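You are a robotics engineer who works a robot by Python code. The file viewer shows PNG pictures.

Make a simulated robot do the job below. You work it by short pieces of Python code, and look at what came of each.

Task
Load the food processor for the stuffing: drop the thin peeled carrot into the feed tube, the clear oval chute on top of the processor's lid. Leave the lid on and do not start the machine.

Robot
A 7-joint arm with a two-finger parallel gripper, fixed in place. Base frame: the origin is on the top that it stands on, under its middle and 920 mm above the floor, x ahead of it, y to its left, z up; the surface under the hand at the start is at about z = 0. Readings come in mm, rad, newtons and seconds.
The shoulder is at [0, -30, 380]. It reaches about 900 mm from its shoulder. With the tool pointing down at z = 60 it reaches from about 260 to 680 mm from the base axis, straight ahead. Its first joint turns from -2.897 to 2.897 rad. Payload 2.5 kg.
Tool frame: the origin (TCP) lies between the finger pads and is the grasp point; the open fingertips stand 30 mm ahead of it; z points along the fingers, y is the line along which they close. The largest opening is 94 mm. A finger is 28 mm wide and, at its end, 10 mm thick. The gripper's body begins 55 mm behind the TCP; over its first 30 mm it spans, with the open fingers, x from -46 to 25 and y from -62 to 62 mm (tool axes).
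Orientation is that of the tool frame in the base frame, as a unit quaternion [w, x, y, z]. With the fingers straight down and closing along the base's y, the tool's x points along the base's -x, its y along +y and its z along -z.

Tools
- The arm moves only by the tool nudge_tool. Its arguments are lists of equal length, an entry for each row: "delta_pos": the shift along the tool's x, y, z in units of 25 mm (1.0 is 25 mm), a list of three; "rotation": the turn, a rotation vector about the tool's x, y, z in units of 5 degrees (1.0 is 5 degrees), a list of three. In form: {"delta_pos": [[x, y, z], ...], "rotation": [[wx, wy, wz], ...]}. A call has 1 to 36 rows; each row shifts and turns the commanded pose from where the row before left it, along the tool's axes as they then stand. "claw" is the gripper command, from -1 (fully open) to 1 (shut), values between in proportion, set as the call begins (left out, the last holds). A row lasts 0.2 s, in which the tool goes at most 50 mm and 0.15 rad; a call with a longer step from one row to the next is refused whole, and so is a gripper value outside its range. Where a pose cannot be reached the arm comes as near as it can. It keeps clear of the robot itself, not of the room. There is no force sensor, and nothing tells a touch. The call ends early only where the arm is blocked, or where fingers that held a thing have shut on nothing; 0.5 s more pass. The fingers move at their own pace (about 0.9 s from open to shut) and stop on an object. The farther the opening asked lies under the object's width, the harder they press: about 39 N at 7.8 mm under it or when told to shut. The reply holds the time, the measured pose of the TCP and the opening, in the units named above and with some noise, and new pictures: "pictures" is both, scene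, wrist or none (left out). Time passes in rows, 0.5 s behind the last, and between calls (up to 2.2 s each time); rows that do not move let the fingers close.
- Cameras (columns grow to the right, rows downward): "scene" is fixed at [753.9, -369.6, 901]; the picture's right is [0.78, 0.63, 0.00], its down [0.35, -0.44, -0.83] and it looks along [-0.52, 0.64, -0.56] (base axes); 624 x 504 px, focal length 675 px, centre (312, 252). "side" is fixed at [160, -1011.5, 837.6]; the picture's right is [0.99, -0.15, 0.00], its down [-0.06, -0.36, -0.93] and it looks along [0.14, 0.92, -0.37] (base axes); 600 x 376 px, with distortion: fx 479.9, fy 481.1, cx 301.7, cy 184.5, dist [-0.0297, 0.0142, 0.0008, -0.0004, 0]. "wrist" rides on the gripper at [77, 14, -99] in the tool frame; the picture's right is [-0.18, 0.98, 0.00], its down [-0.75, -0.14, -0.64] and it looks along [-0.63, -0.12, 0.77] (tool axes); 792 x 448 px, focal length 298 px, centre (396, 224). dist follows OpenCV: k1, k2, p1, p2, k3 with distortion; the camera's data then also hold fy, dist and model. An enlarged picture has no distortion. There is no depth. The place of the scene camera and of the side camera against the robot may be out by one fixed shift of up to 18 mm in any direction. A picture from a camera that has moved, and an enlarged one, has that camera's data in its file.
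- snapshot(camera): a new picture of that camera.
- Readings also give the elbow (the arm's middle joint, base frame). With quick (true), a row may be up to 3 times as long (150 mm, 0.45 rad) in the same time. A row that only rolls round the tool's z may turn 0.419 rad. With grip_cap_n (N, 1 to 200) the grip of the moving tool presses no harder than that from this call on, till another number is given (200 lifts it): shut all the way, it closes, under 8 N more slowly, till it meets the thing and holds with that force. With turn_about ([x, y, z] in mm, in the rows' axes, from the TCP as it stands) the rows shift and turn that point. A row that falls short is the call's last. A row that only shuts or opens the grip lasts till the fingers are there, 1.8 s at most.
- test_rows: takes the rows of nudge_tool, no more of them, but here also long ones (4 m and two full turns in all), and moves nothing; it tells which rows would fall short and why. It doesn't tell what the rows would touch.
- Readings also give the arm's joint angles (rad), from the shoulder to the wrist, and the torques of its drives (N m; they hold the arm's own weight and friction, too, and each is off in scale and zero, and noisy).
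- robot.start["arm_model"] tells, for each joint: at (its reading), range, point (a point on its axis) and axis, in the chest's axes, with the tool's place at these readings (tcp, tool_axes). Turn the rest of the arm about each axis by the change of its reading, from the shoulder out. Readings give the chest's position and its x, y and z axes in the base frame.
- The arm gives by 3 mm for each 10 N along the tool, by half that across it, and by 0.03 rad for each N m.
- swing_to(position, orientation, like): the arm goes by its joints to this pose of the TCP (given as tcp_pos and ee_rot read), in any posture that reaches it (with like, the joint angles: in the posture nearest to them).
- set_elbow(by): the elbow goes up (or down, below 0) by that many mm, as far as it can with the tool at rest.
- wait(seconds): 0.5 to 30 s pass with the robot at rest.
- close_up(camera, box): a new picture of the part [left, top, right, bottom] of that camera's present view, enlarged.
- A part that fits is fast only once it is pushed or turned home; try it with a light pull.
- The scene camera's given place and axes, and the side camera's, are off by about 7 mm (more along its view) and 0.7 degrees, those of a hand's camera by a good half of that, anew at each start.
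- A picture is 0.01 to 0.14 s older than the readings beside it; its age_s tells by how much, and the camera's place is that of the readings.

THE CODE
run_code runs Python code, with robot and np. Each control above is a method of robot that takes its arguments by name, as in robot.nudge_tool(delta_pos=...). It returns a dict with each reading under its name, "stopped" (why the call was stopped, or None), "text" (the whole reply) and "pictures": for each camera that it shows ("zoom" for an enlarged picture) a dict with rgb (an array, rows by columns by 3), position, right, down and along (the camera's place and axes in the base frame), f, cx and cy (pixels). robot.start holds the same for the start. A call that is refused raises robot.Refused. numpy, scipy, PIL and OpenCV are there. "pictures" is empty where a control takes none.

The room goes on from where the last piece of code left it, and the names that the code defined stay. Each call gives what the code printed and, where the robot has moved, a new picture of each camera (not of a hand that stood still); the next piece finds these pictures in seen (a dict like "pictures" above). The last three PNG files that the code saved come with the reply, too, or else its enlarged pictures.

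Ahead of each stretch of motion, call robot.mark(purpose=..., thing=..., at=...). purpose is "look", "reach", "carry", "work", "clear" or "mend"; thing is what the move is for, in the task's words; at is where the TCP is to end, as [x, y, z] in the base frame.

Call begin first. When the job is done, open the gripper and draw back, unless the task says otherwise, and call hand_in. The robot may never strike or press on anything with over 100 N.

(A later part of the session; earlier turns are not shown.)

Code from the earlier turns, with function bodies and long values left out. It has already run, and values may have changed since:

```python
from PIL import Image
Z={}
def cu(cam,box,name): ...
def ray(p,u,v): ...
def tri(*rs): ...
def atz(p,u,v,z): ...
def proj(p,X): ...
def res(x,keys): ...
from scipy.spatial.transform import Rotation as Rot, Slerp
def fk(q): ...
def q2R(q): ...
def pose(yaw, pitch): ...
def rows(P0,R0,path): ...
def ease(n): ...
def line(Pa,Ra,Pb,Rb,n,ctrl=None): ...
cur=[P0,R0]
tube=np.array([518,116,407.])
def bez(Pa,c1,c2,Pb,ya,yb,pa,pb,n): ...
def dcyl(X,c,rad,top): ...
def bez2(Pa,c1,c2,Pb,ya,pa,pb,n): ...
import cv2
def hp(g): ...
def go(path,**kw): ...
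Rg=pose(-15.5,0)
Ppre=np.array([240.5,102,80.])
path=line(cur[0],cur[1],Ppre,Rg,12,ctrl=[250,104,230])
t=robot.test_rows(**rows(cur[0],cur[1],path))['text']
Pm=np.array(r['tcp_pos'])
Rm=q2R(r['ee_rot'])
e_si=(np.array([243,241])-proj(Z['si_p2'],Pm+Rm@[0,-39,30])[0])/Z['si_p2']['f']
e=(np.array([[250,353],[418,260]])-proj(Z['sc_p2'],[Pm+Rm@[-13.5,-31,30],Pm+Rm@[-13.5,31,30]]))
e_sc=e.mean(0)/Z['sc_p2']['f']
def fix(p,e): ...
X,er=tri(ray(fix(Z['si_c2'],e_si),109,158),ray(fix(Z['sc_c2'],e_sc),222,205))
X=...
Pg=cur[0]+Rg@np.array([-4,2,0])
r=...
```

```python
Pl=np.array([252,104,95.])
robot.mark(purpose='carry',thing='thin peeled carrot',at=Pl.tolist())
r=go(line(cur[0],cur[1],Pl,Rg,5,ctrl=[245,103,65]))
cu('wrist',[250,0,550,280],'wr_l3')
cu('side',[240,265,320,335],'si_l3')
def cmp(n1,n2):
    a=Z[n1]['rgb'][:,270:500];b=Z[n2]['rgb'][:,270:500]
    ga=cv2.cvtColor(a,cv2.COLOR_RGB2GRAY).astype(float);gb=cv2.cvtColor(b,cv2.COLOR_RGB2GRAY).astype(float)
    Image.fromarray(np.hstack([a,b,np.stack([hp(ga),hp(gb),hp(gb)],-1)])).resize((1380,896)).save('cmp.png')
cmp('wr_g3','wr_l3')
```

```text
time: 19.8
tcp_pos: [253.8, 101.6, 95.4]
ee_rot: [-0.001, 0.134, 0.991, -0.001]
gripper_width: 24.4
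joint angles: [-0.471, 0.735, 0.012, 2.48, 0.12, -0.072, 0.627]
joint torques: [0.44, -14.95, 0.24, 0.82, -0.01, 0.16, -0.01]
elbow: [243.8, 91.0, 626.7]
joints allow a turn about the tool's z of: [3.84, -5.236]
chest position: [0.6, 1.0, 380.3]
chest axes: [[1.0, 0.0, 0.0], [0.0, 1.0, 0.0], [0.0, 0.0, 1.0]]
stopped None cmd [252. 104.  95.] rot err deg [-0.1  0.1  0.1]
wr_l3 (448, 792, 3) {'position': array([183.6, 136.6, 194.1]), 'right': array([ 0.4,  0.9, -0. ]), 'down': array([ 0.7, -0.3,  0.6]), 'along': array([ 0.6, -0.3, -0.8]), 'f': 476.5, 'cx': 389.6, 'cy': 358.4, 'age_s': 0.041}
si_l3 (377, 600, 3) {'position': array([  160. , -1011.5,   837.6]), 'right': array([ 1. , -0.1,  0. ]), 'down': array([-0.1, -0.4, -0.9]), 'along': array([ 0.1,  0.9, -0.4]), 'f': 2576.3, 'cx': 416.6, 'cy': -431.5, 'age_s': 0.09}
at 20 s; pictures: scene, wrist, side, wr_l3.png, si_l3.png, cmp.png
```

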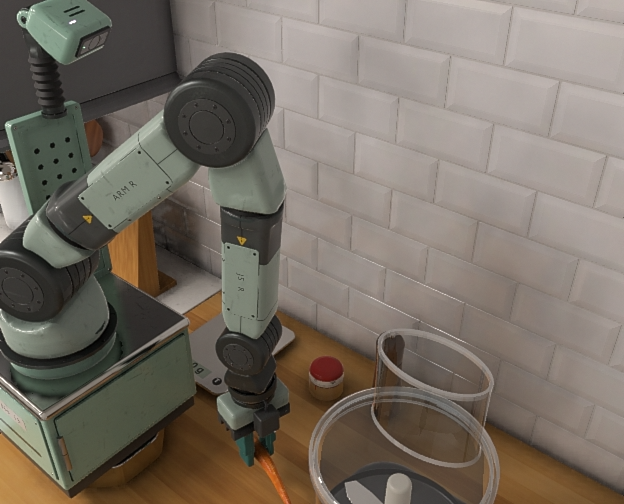

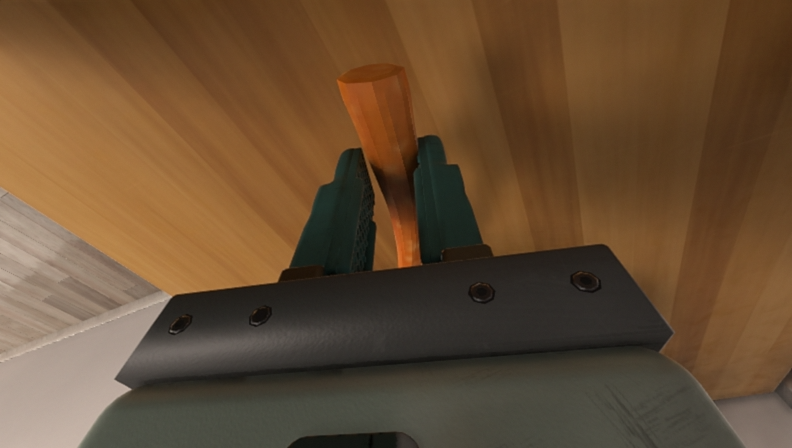

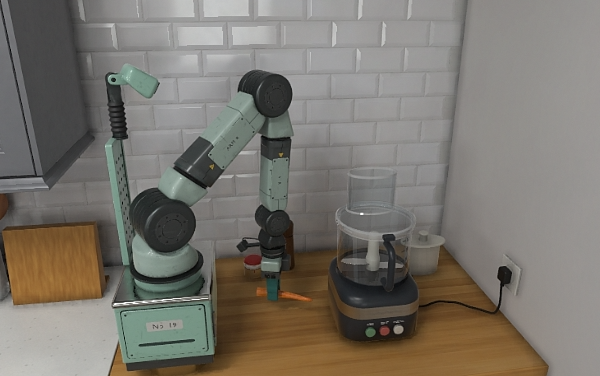

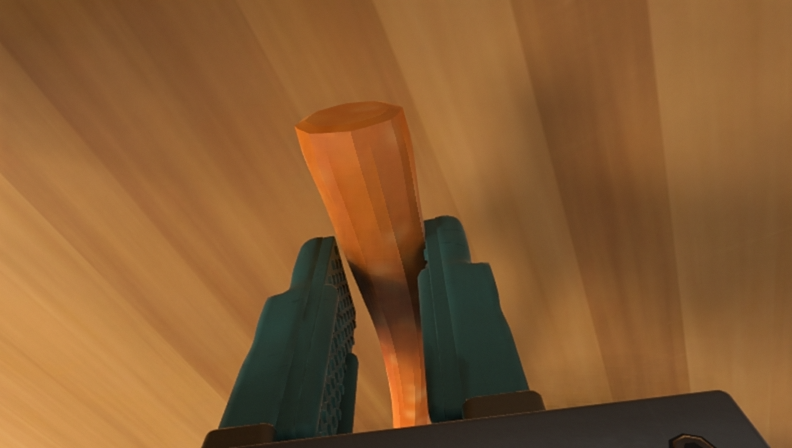

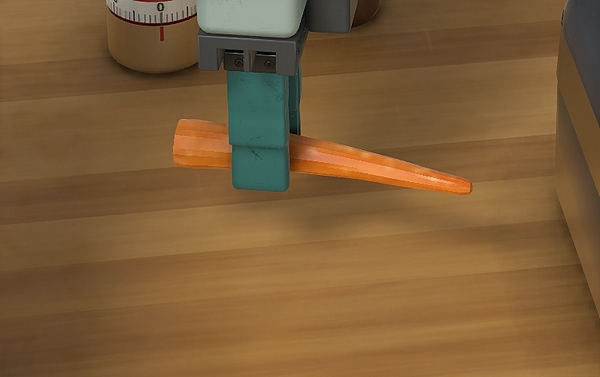

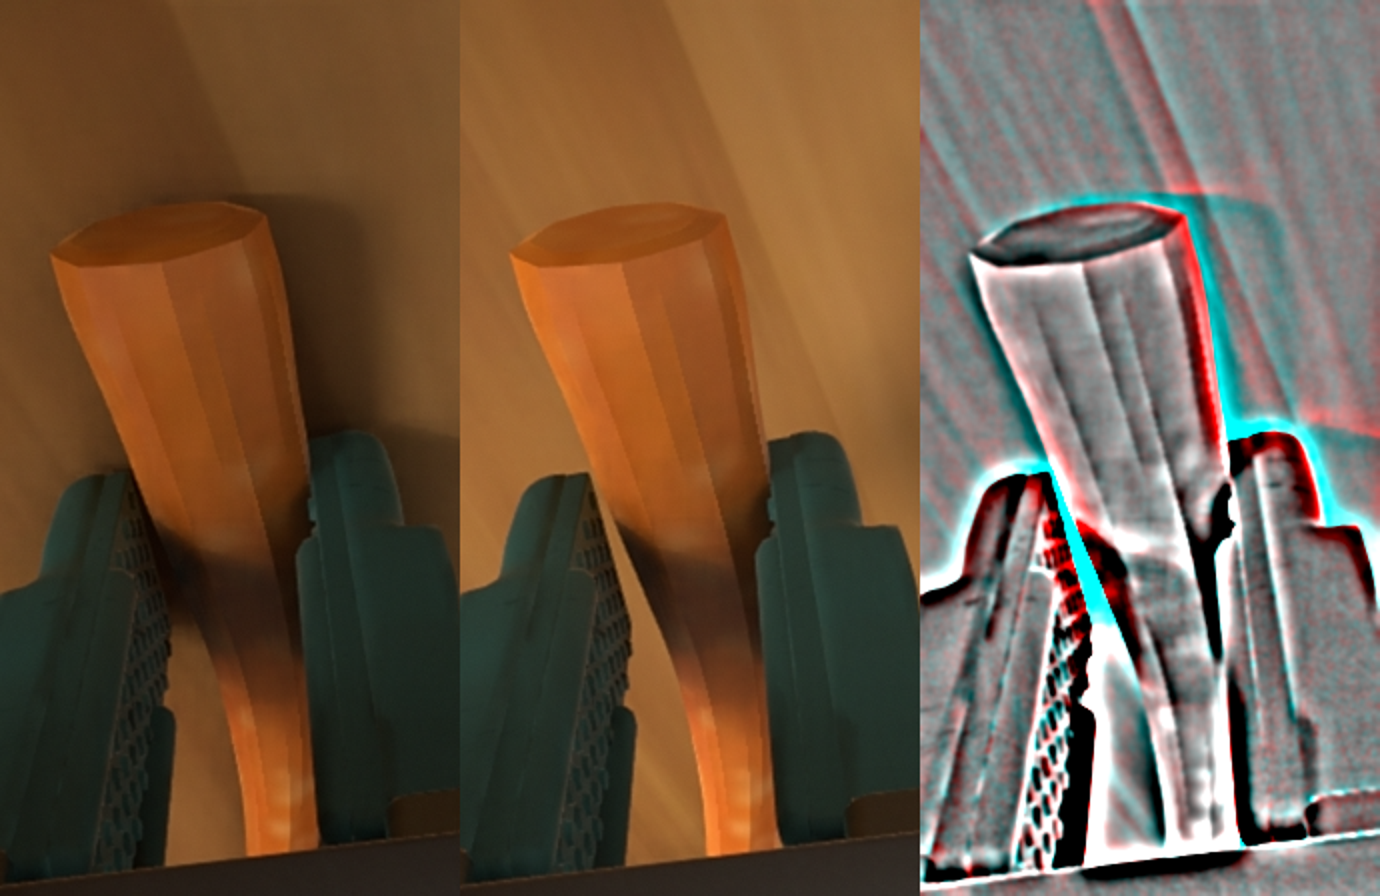

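```python
thick_t=np.array([45,0,19.5]);tip_t=np.array([-107,-7,29.]);com_t=np.array([-5,1,22.])
Rd=pose(16,82);off=Rd@com_t
Ph=np.array([tube[0]-off[0],tube[1]-off[1]+1,486.])
az=lambda P:np.degrees(np.arctan2(P[1]+29,P[0]))
def bez3(Pa,c1,c2,Pb,ya,pa,pb,n):
    out=[]
    t=np.arange(1,n+1)/n
    v=np.minimum(1,np.minimum((t-.5/n)/.25,(1-t+.5/n)/.3));S=np.cumsum(v)/v.sum()
    for s in S:
        P=(1-s)**3*Pa+3*s*(1-s)**2*np.array(c1)+3*s*s*(1-s)*np.array(c2)+s**3*Pb
        roll=(az(Pa)-ya)*max(0,1-s/0.7)**2
        out.append((P,pose(az(P),pa+(pb-pa)*s**1.6)@Rot.from_euler('z',roll,degrees=True).as_matrix()))
    return out
path=bez3(cur[0],[280,125,330],[345,118,530],Ph,-15.5,0,82,24)
for P,R in path:
    pts=[P+R@p for p in (thick_t,tip_t,np.array([0,0,30]),np.array([95,14,-98]),np.array([-46,0,-70]))]
    w=P-205*R[:,2]
    print(P,[round(min(dcyl(X,tube[:2],70,409),dcyl(X,[518,72],112,315))) for X in pts],'wrist',round(np.linalg.norm(w-[0,-30,380])),'cam',pts[3])
rw=rows(cur[0],cur[1],path)
print(np.max(np.linalg.norm(rw['delta_pos'],axis=1))*25,np.radians(np.max(np.linalg.norm(rw['rotation'],axis=1))*5))
print(robot.test_rows(**rw)['text'])
```

```text
[252.4 104.3  98.4] [200, 52, 156, 249, 110] wrist 296 cam [164.2 142.2 196.4]
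[253.7 105.2 108.5] [199, 50, 154, 248, 109] wrist 295 cam [164.1 140.2 206.3]
[255.8 106.6 125.2] [197, 46, 152, 248, 107] wrist 292 cam [164.  136.8 222.5]
[259.1 108.3 148.3] [194, 42, 149, 247, 105] wrist 290 cam [164.3 131.8 244.6]
[263.7 110.4 177.5] [189, 37, 144, 245, 102] wrist 289 cam [165.2 125.4 271.8]
[270.  112.5 212.3] [182, 33, 137, 242, 99] wrist 290 cam [167.2 117.7 303.1]
[277.8 114.4 249. ] [173, 28, 129, 238, 97] wrist 294 cam [170.6 109.7 334.5]
[286.5 115.8 283.9] [162, 24, 119, 237, 104] wrist 301 cam [175.2 102.4 363. ]
[296.2 116.8 317. ] [150, 20, 108, 238, 120] wrist 309 cam [180.9  95.9 388.4]
[307.  117.5 348. ] [136, 38, 96, 239, 122] wrist 318 cam [187.9  90.4 410.4]
[318.9 117.8 376.6] [124, 29, 90, 239, 125] wrist 326 cam [196.1  86.  428.9]
[332.  117.8 402.6] [116, 27, 92, 238, 133] wrist 334 cam [205.9  82.7 443.7]
[346.3 117.6 425.8] [112, 53, 86, 235, 143] wrist 340 cam [217.4  80.7 454.6]
[362.  117.  445.9] [107, 82, 70, 226, 153] wrist 344 cam [230.8  79.9 461.5]
[379.  116.3 462.7] [86, 109, 59, 211, 160] wrist 346 cam [246.5  80.5 464.2]
[397.4 115.4 475.9] [66, 132, 56, 193, 165] wrist 345 cam [264.9  82.1 462.8]
[417.3 114.3 485.4] [47, 152, 61, 171, 166] wrist 343 cam [286.5  84.2 457. ]
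[436.5 113.2 490.5] [35, 165, 68, 147, 162] wrist 340 cam [308.8  86.3 448.1]
[453.8 112.2 492.1] [34, 173, 72, 123, 157] wrist 339 cam [330.1  88.4 437.8]
[468.7 111.4 491.5] [34, 177, 74, 103, 150] wrist 338 cam [349.1  90.2 427.6]
[480.7 110.7 489.8] [33, 179, 74, 86, 143] wrist 338 cam [364.9  91.7 418.6]
[489.5 110.2 487.9] [31, 179, 74, 73, 138] wrist 339 cam [376.8  92.7 411.5]
[494.9 109.9 486.5] [30, 179, 73, 66, 134] wrist 340 cam [384.2  93.4 407.1]
[496.7 109.8 486. ] [30, 179, 73, 63, 133] wrist 341 cam [386.7  93.6 405.6]
37.47252714003311 0.1143544846410086
every row is in reach
at 20 s; pictures: scene, wrist, side
```

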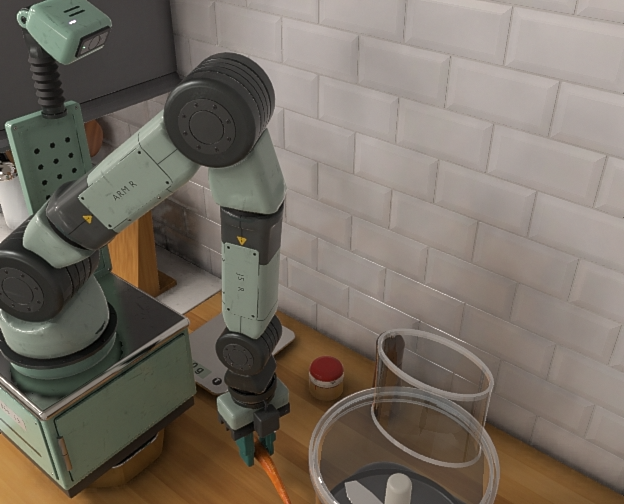

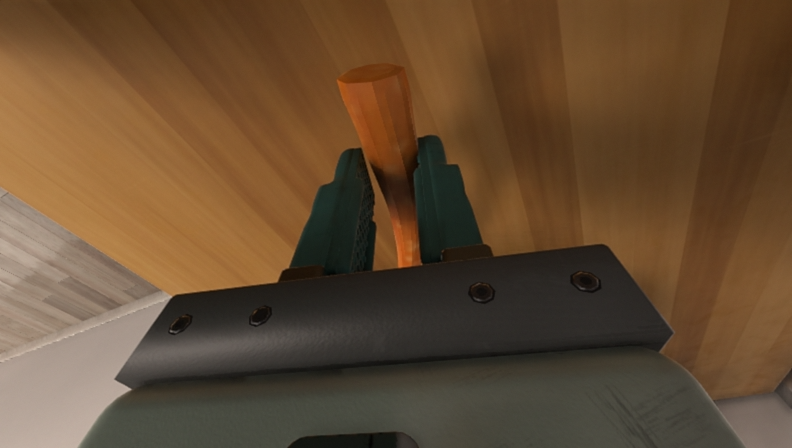

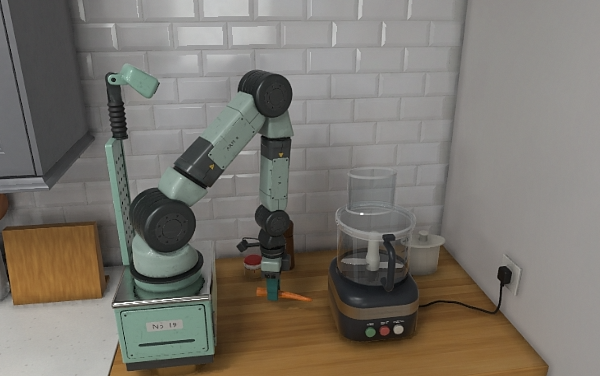

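```python
def bez3(Pa,c1,c2,Pb,ya,pa,pb,n):
    out=[]
    t=np.arange(1,n+1)/n
    v=np.minimum(1,np.minimum((t-.5/n)/.25,(1-t+.5/n)/.35));S=np.cumsum(v)/v.sum()
    for s in S:
        P=(1-s)**3*Pa+3*s*(1-s)**2*np.array(c1)+3*s*s*(1-s)*np.array(c2)+s**3*Pb
        roll=(az(Pa)-ya)*max(0,1-s/0.7)**2
        out.append((P,pose(az(P),pa+(pb-pa)*s**1.9)@Rot.from_euler('z',roll,degrees=True).as_matrix()))
    return out
path=bez3(cur[0],[266,135,335],[315,128,545],Ph,-15.5,0,82,25)
cl=[round(min(min(dcyl(X,tube[:2],70,409),dcyl(X,[518,72],112,315)) for X in [P+R@p for p in (thick_t,tip_t,np.array([0,0,30]),np.array([95,14,-98]))])) for P,R in path]
wr=[round(np.linalg.norm(P-205*R[:,2]-[0,-30,380])) for P,R in path]
print(cl,wr)
rw=rows(cur[0],cur[1],path)
print(np.max(np.linalg.norm(rw['delta_pos'],axis=1))*25,np.radians(np.max(np.linalg.norm(rw['rotation'],axis=1))*5))
t=robot.test_rows(**rw)['text'];print(t)
if t.startswith('every row') and min(cl)>=28:
    robot.mark(purpose='carry',thing='thin peeled carrot',at=Ph.tolist())
    r=go(path)
    cu('wrist',[250,0,550,280],'wr_h')
    cu('scene',[350,190,520,420],'sc_h')
    cu('side',[310,95,430,220],'si_h')
```

```text
[52, 51, 48, 46, 44, 42, 41, 40, 38, 47, 50, 42, 54, 78, 80, 71, 68, 51, 40, 37, 35, 33, 31, 30, 30] [296, 294, 293, 291, 291, 293, 298, 307, 316, 327, 337, 346, 353, 357, 359, 357, 353, 348, 343, 340, 339, 339, 340, 340, 341]
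38.09438429545728 0.12035995160574198
every row is in reach
time: 25.1
tcp_pos: [496.8, 110.2, 484.8]
ee_rot: [0.651, -0.103, 0.747, 0.087]
gripper_width: 24.4
joint angles: [-0.244, 0.112, 0.033, 2.339, 0.012, -0.744, -0.016]
joint torques: [0.63, -10.91, 0.32, -5.64, 0.01, -1.11, -0.06]
elbow: [72.4, -8.9, 737.5]
joints allow a turn about the tool's z of: [3.142, -2.967]
chest position: [0.6, 1.0, 380.3]
chest axes: [[1.0, 0.0, 0.0], [0.0, 1.0, 0.0], [0.0, 0.0, 1.0]]
stopped None cmd [496.7 109.8 486. ] rot err deg [-0.2 -0.2 -0.1]
wr_h (448, 792, 3) {'position': array([389.1,  93.9, 422.2]), 'right': array([-0.2,  1. ,  0.2]), 'down': array([-0.5, -0.3,  0.8]), 'along': array([0.8, 0.1, 0.5]), 'f': 476.5, 'cx': 389.6, 'cy': 358.4, 'age_s': 0.048}
sc_h (504, 624, 3) {'position': array([ 753.9, -369.6,  901. ]), 'right': array([0.8, 0.6, 0. ]), 'down': array([ 0.4, -0.4, -0.8]), 'along': array([-0.5,  0.6, -0.6]), 'f': 1479.1, 'cx': 42.5, 'cy': 135.9, 'age_s': 0.052}
si_h (377, 600, 3) {'position': array([  160. , -1011.5,   837.6]), 'right': array([ 1. , -0.1,  0. ]), 'down': array([-0.1, -0.4, -0.9]), 'along': array([ 0.1,  0.9, -0.4]), 'f': 1444.1, 'cx': 93.6, 'cy': 269.7, 'age_s': 0.063}
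at 25 s; pictures: scene, wrist, side, wr_h.png, sc_h.png, si_h.png
```

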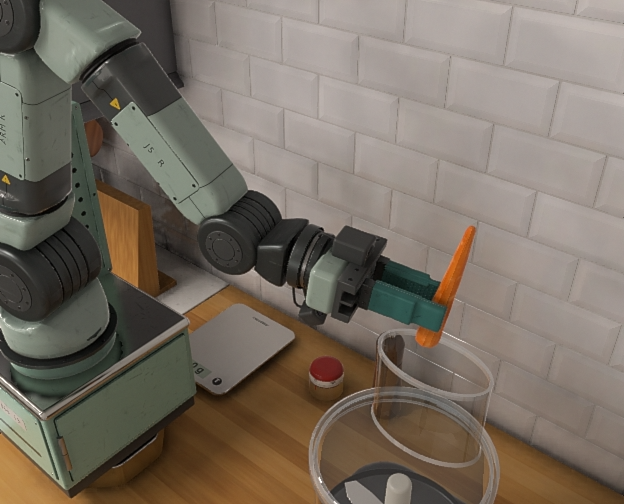

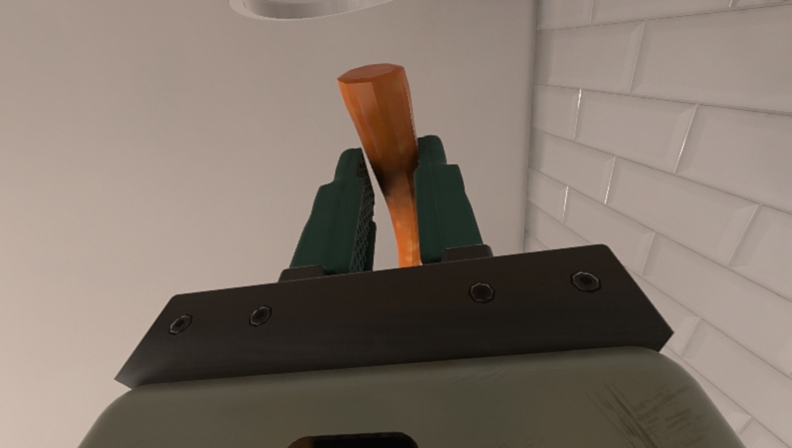

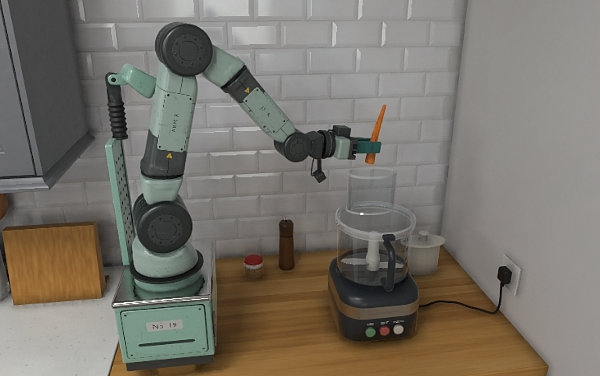

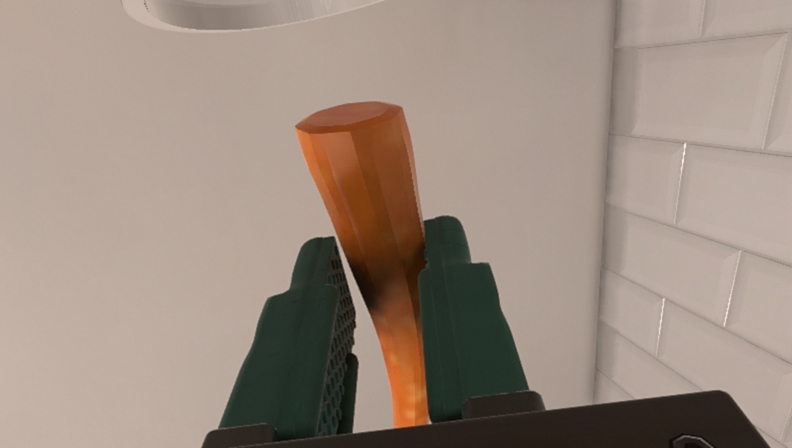

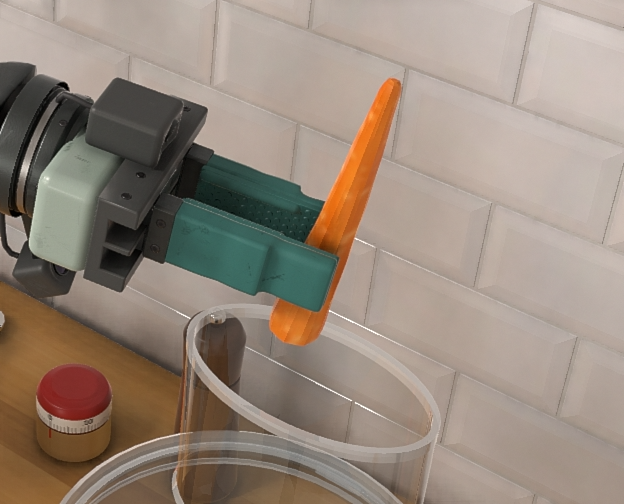

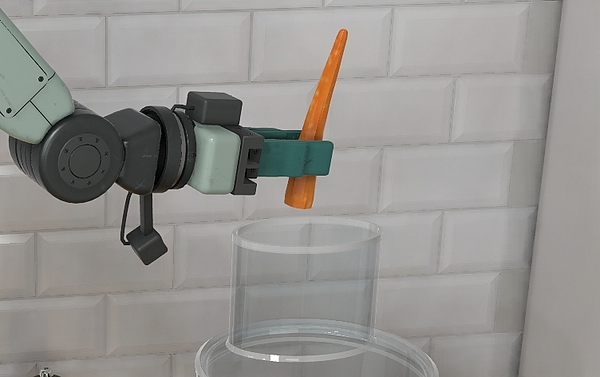

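```python
Pm=np.array(r['tcp_pos']);Rm=q2R(r['ee_rot'])
A,e1=tri(ray(Z['sc_h'],295,326),ray(Z['si_h'],298,203))
B,e2=tri(ray(Z['sc_h'],393,85),ray(Z['si_h'],343,31))
C,e3=tri(ray(Z['sc_h'],313,377),ray(Z['si_h'],306,232))
print('thick',A,e1,'model',Pm+Rm@thick_t);print('tip',B,e2,'model',Pm+Rm@tip_t);print('mouth',C,e3)
print('thick-mouth',A-C,'tip-mouth',B-C)
# wrist check: predicted rim against the picture
W=seen['wrist'];t=np.linspace(0,2*np.pi,200)
mouth=Pm+Rm@thick_t+(C-A);print('mouth in arm terms',mouth)
d=np.array([371,73])-proj(W,Pm+Rm@thick_t)[0];print(d)
uv=proj(W,mouth+np.stack([68*np.cos(t),39*np.sin(t),0*t],1))+d
im=W['rgb'].copy()
for u,v in uv: cv2.circle(im,(int(u),int(v)),0,(255,0,0),-1)
Image.fromarray(im[:180,180:560]).resize((1140,540)).save('chk.png')
```

```text
thick [511.7 121.2 431.3] [4.2, 4.2] model [509.5 113.5 437.5]
tip [541.7 121.6 579. ] [4.1, 4.1] model [540.4 115.5 586.8]
mouth [522.3 125.5 402.1] [4.8, 4.8]
thick-mouth [-10.5  -4.3  29.1] tip-mouth [ 19.4  -3.9 176.9]
mouth in arm terms [520.1 117.8 408.4]
[ -5.5 -18. ]
at 25 s; pictures: chk.png
```

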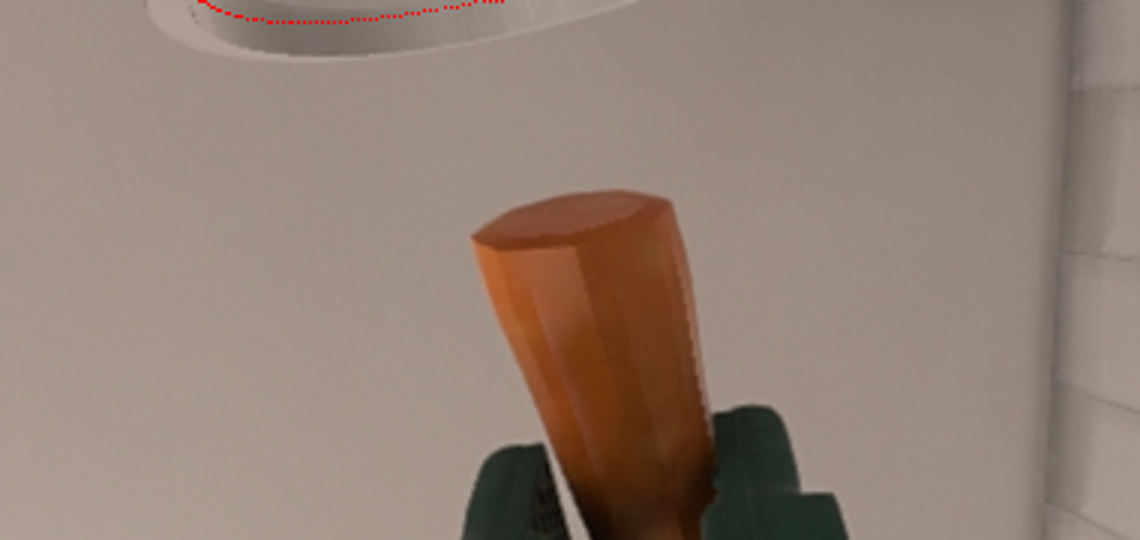

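```python
Pd=cur[0]+np.array([0,3.5,-48])
robot.mark(purpose='carry',thing='thin peeled carrot into the feed tube',at=Pd.tolist())
r=go(line(cur[0],cur[1],Pd,cur[1],5))
cu('scene',[350,230,520,440],'sc_d')
cu('side',[310,110,430,225],'si_d')
```

```text
time: 26.6
tcp_pos: [496.3, 112.3, 438.9]
ee_rot: [0.651, -0.103, 0.747, 0.087]
gripper_width: 24.4
joint angles: [-0.251, 0.227, 0.037, 2.388, 0.021, -0.904, -0.023]
joint torques: [0.42, -12.48, 0.46, -5.13, 0.01, -0.99, -0.08]
elbow: [113.0, 0.8, 732.2]
joints allow a turn about the tool's z of: [5.236, -3.142]
chest position: [0.6, 1.0, 380.3]
chest axes: [[1.0, 0.0, 0.0], [0.0, 1.0, 0.0], [0.0, 0.0, 1.0]]
stopped None cmd [496.7 113.3 438. ] rot err deg [-0.2 -0.2 -0.1]
sc_d (504, 624, 3) {'position': array([ 753.9, -369.6,  901. ]), 'right': array([0.8, 0.6, 0. ]), 'down': array([ 0.4, -0.4, -0.8]), 'along': array([-0.5,  0.6, -0.6]), 'f': 1620.0, 'cx': 16.8, 'cy': 52.8, 'age_s': 0.104}
si_d (377, 600, 3) {'position': array([  160. , -1011.5,   837.6]), 'right': array([ 1. , -0.1,  0. ]), 'down': array([-0.1, -0.4, -0.9]), 'along': array([ 0.1,  0.9, -0.4]), 'f': 1571.2, 'cx': 75.5, 'cy': 244.1, 'age_s': 0.049}
at 27 s; pictures: scene, wrist, side, sc_d.png, si_d.png
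```

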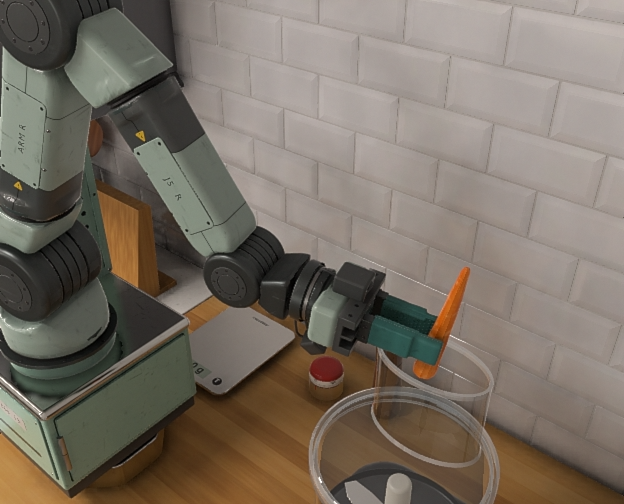

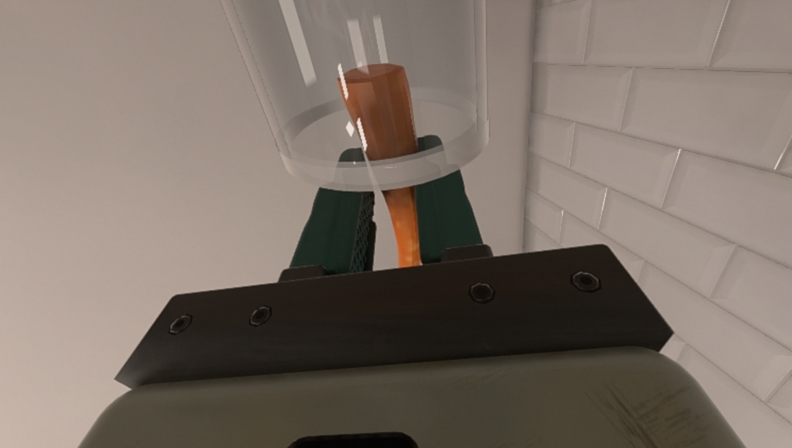

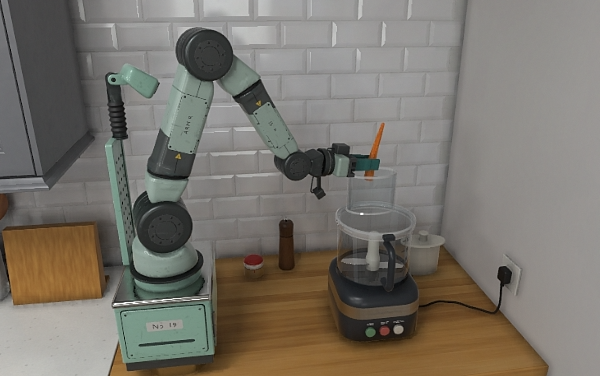

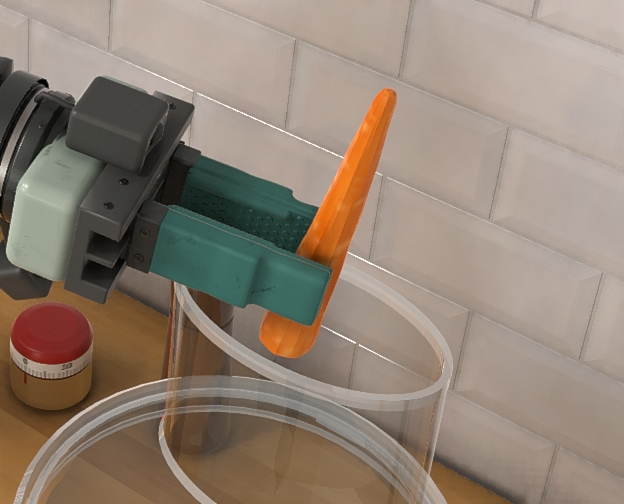

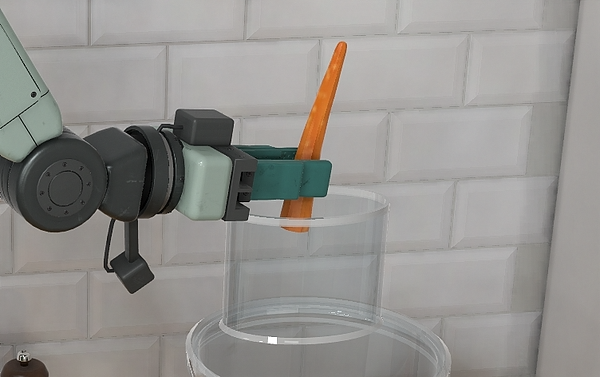

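```python
robot.mark(purpose='clear',thing='thin peeled carrot',at=cur[0].tolist())
r=go([(cur[0],cur[1])],claw=-1)
cu('scene',[300,320,520,504],'sc_r')
cu('side',[310,140,450,350],'si_r')
```

```text
time: 27.7
tcp_pos: [496.3, 112.4, 439.0]
ee_rot: [0.651, -0.103, 0.747, 0.087]
gripper_width: 93.9
joint angles: [-0.251, 0.227, 0.037, 2.386, 0.021, -0.904, -0.023]
joint torques: [1.06, -11.93, 0.32, -4.8, -0.11, -1.0, -0.03]
elbow: [113.0, 0.8, 732.2]
joints allow a turn about the tool's z of: [5.236, -3.142]
chest position: [0.6, 1.0, 380.3]
chest axes: [[1.0, 0.0, 0.0], [0.0, 1.0, 0.0], [0.0, 0.0, 1.0]]
stopped None cmd [496.7 113.3 438. ] rot err deg [-0.2 -0.2 -0.1]
sc_r (504, 624, 3) {'position': array([ 753.9, -369.6,  901. ]), 'right': array([0.8, 0.6, 0. ]), 'down': array([ 0.4, -0.4, -0.8]), 'along': array([-0.5,  0.6, -0.6]), 'f': 1848.9, 'cx': 43.6, 'cy': -186.3, 'age_s': 0.055}
si_r (377, 600, 3) {'position': array([  160. , -1011.5,   837.6]), 'right': array([ 1. , -0.1,  0. ]), 'down': array([-0.1, -0.4, -0.9]), 'along': array([ 0.1,  0.9, -0.4]), 'f': 858.8, 'cx': 159.0, 'cy': 79.6, 'age_s': 0.067}
at 28 s; pictures: scene, wrist, side, sc_r.png, si_r.png
```

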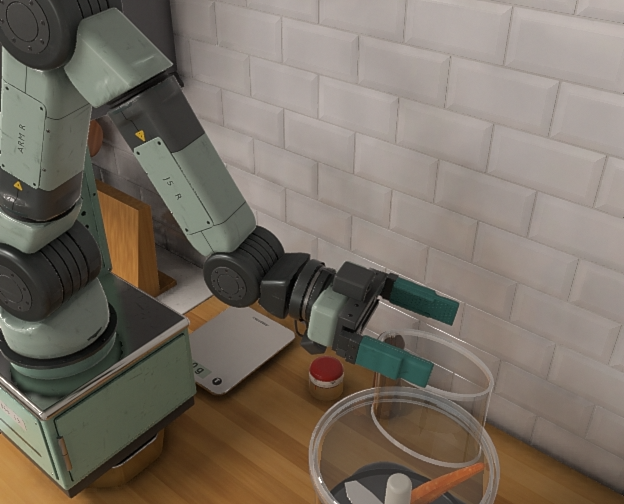

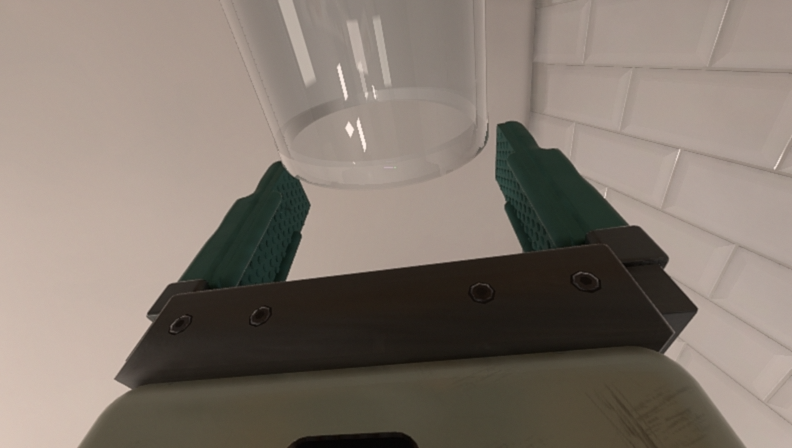

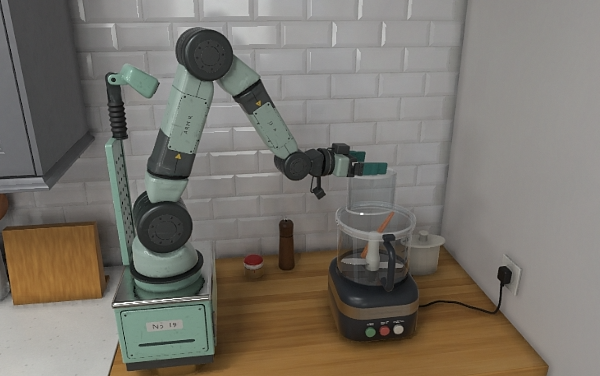

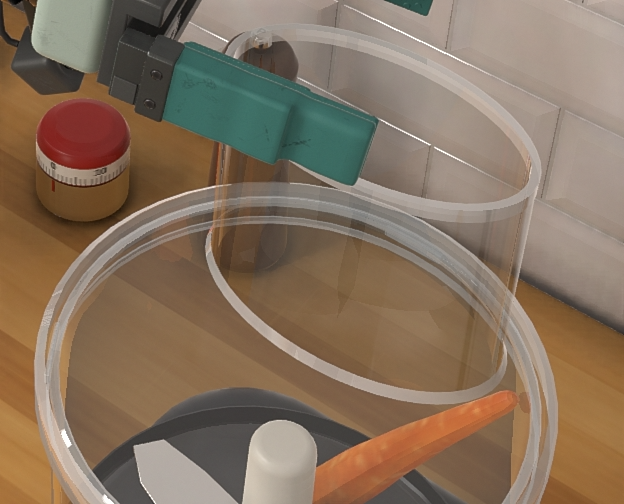

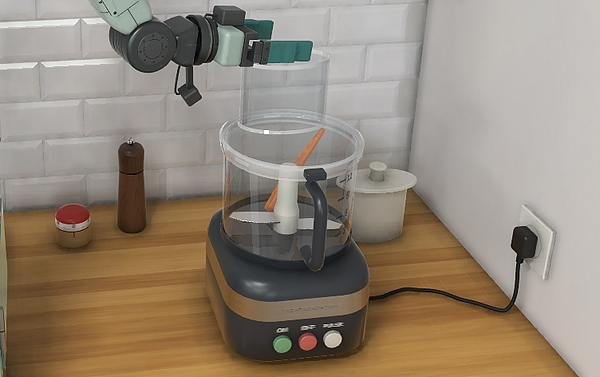

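```python
Pe=np.array([430,94.5,555.])
path=line(cur[0],cur[1],Pe,cur[1],8)
t=robot.test_rows(**rows(cur[0],cur[1],path))['text'];print(t)
if t.startswith('every row'):
    robot.mark(purpose='clear',thing='feed tube',at=Pe.tolist())
    r=go(path)
    cu('scene',[300,320,520,504],'sc_e')
    cu('side',[315,160,445,300],'si_e')
```

```text
every row is in reach
time: 29.7
tcp_pos: [429.8, 93.7, 555.5]
ee_rot: [0.651, -0.103, 0.747, 0.087]
gripper_width: 93.9
joint angles: [-0.244, -0.208, 0.038, 2.41, 0.024, -0.494, -0.016]
joint torques: [0.95, -5.52, 0.25, -6.99, -0.03, -1.04, -0.03]
elbow: [-36.5, -37.3, 746.4]
joints allow a turn about the tool's z of: [4.887, -2.443]
chest position: [0.6, 1.0, 380.3]
chest axes: [[1.0, 0.0, 0.0], [0.0, 1.0, 0.0], [0.0, 0.0, 1.0]]
stopped None cmd [430.   94.5 555. ] rot err deg [-0.2 -0.2 -0.1]
sc_e (504, 624, 3) {'position': array([ 753.9, -369.6,  901. ]), 'right': array([0.8, 0.6, 0. ]), 'down': array([ 0.4, -0.4, -0.8]), 'along': array([-0.5,  0.6, -0.6]), 'f': 1848.9, 'cx': 43.6, 'cy': -186.3, 'age_s': 0.058}
si_e (377, 600, 3) {'position': array([  160. , -1011.5,   837.6]), 'right': array([ 1. , -0.1,  0. ]), 'down': array([-0.1, -0.4, -0.9]), 'along': array([ 0.1,  0.9, -0.4]), 'f': 1289.7, 'cx': 88.6, 'cy': 65.8, 'age_s': 0.069}
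at 30 s; pictures: scene, wrist, side, sc_e.png, si_e.png
```

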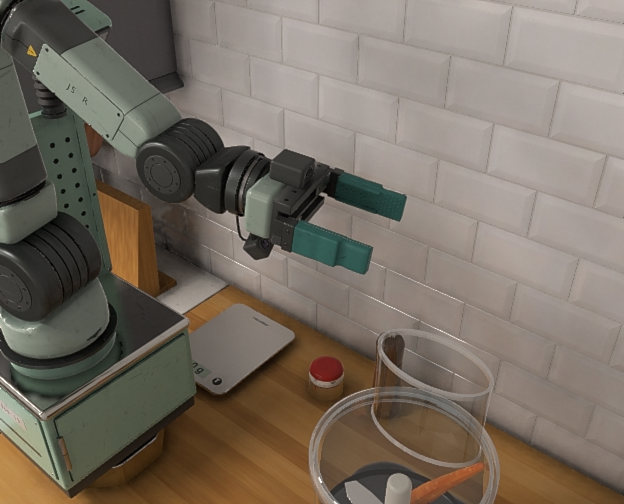

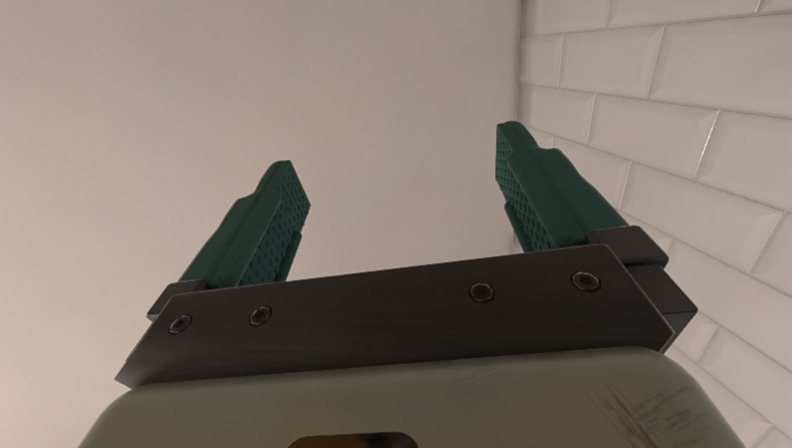

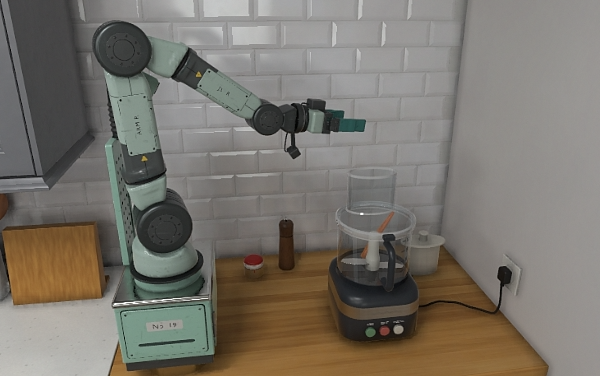

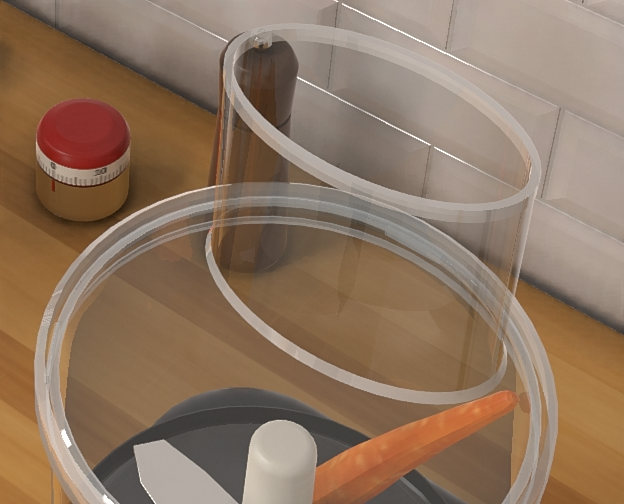

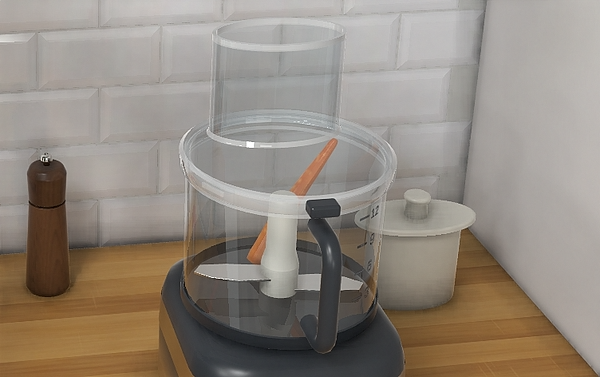

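Request:
hand_in()

```text
Handed in.
```

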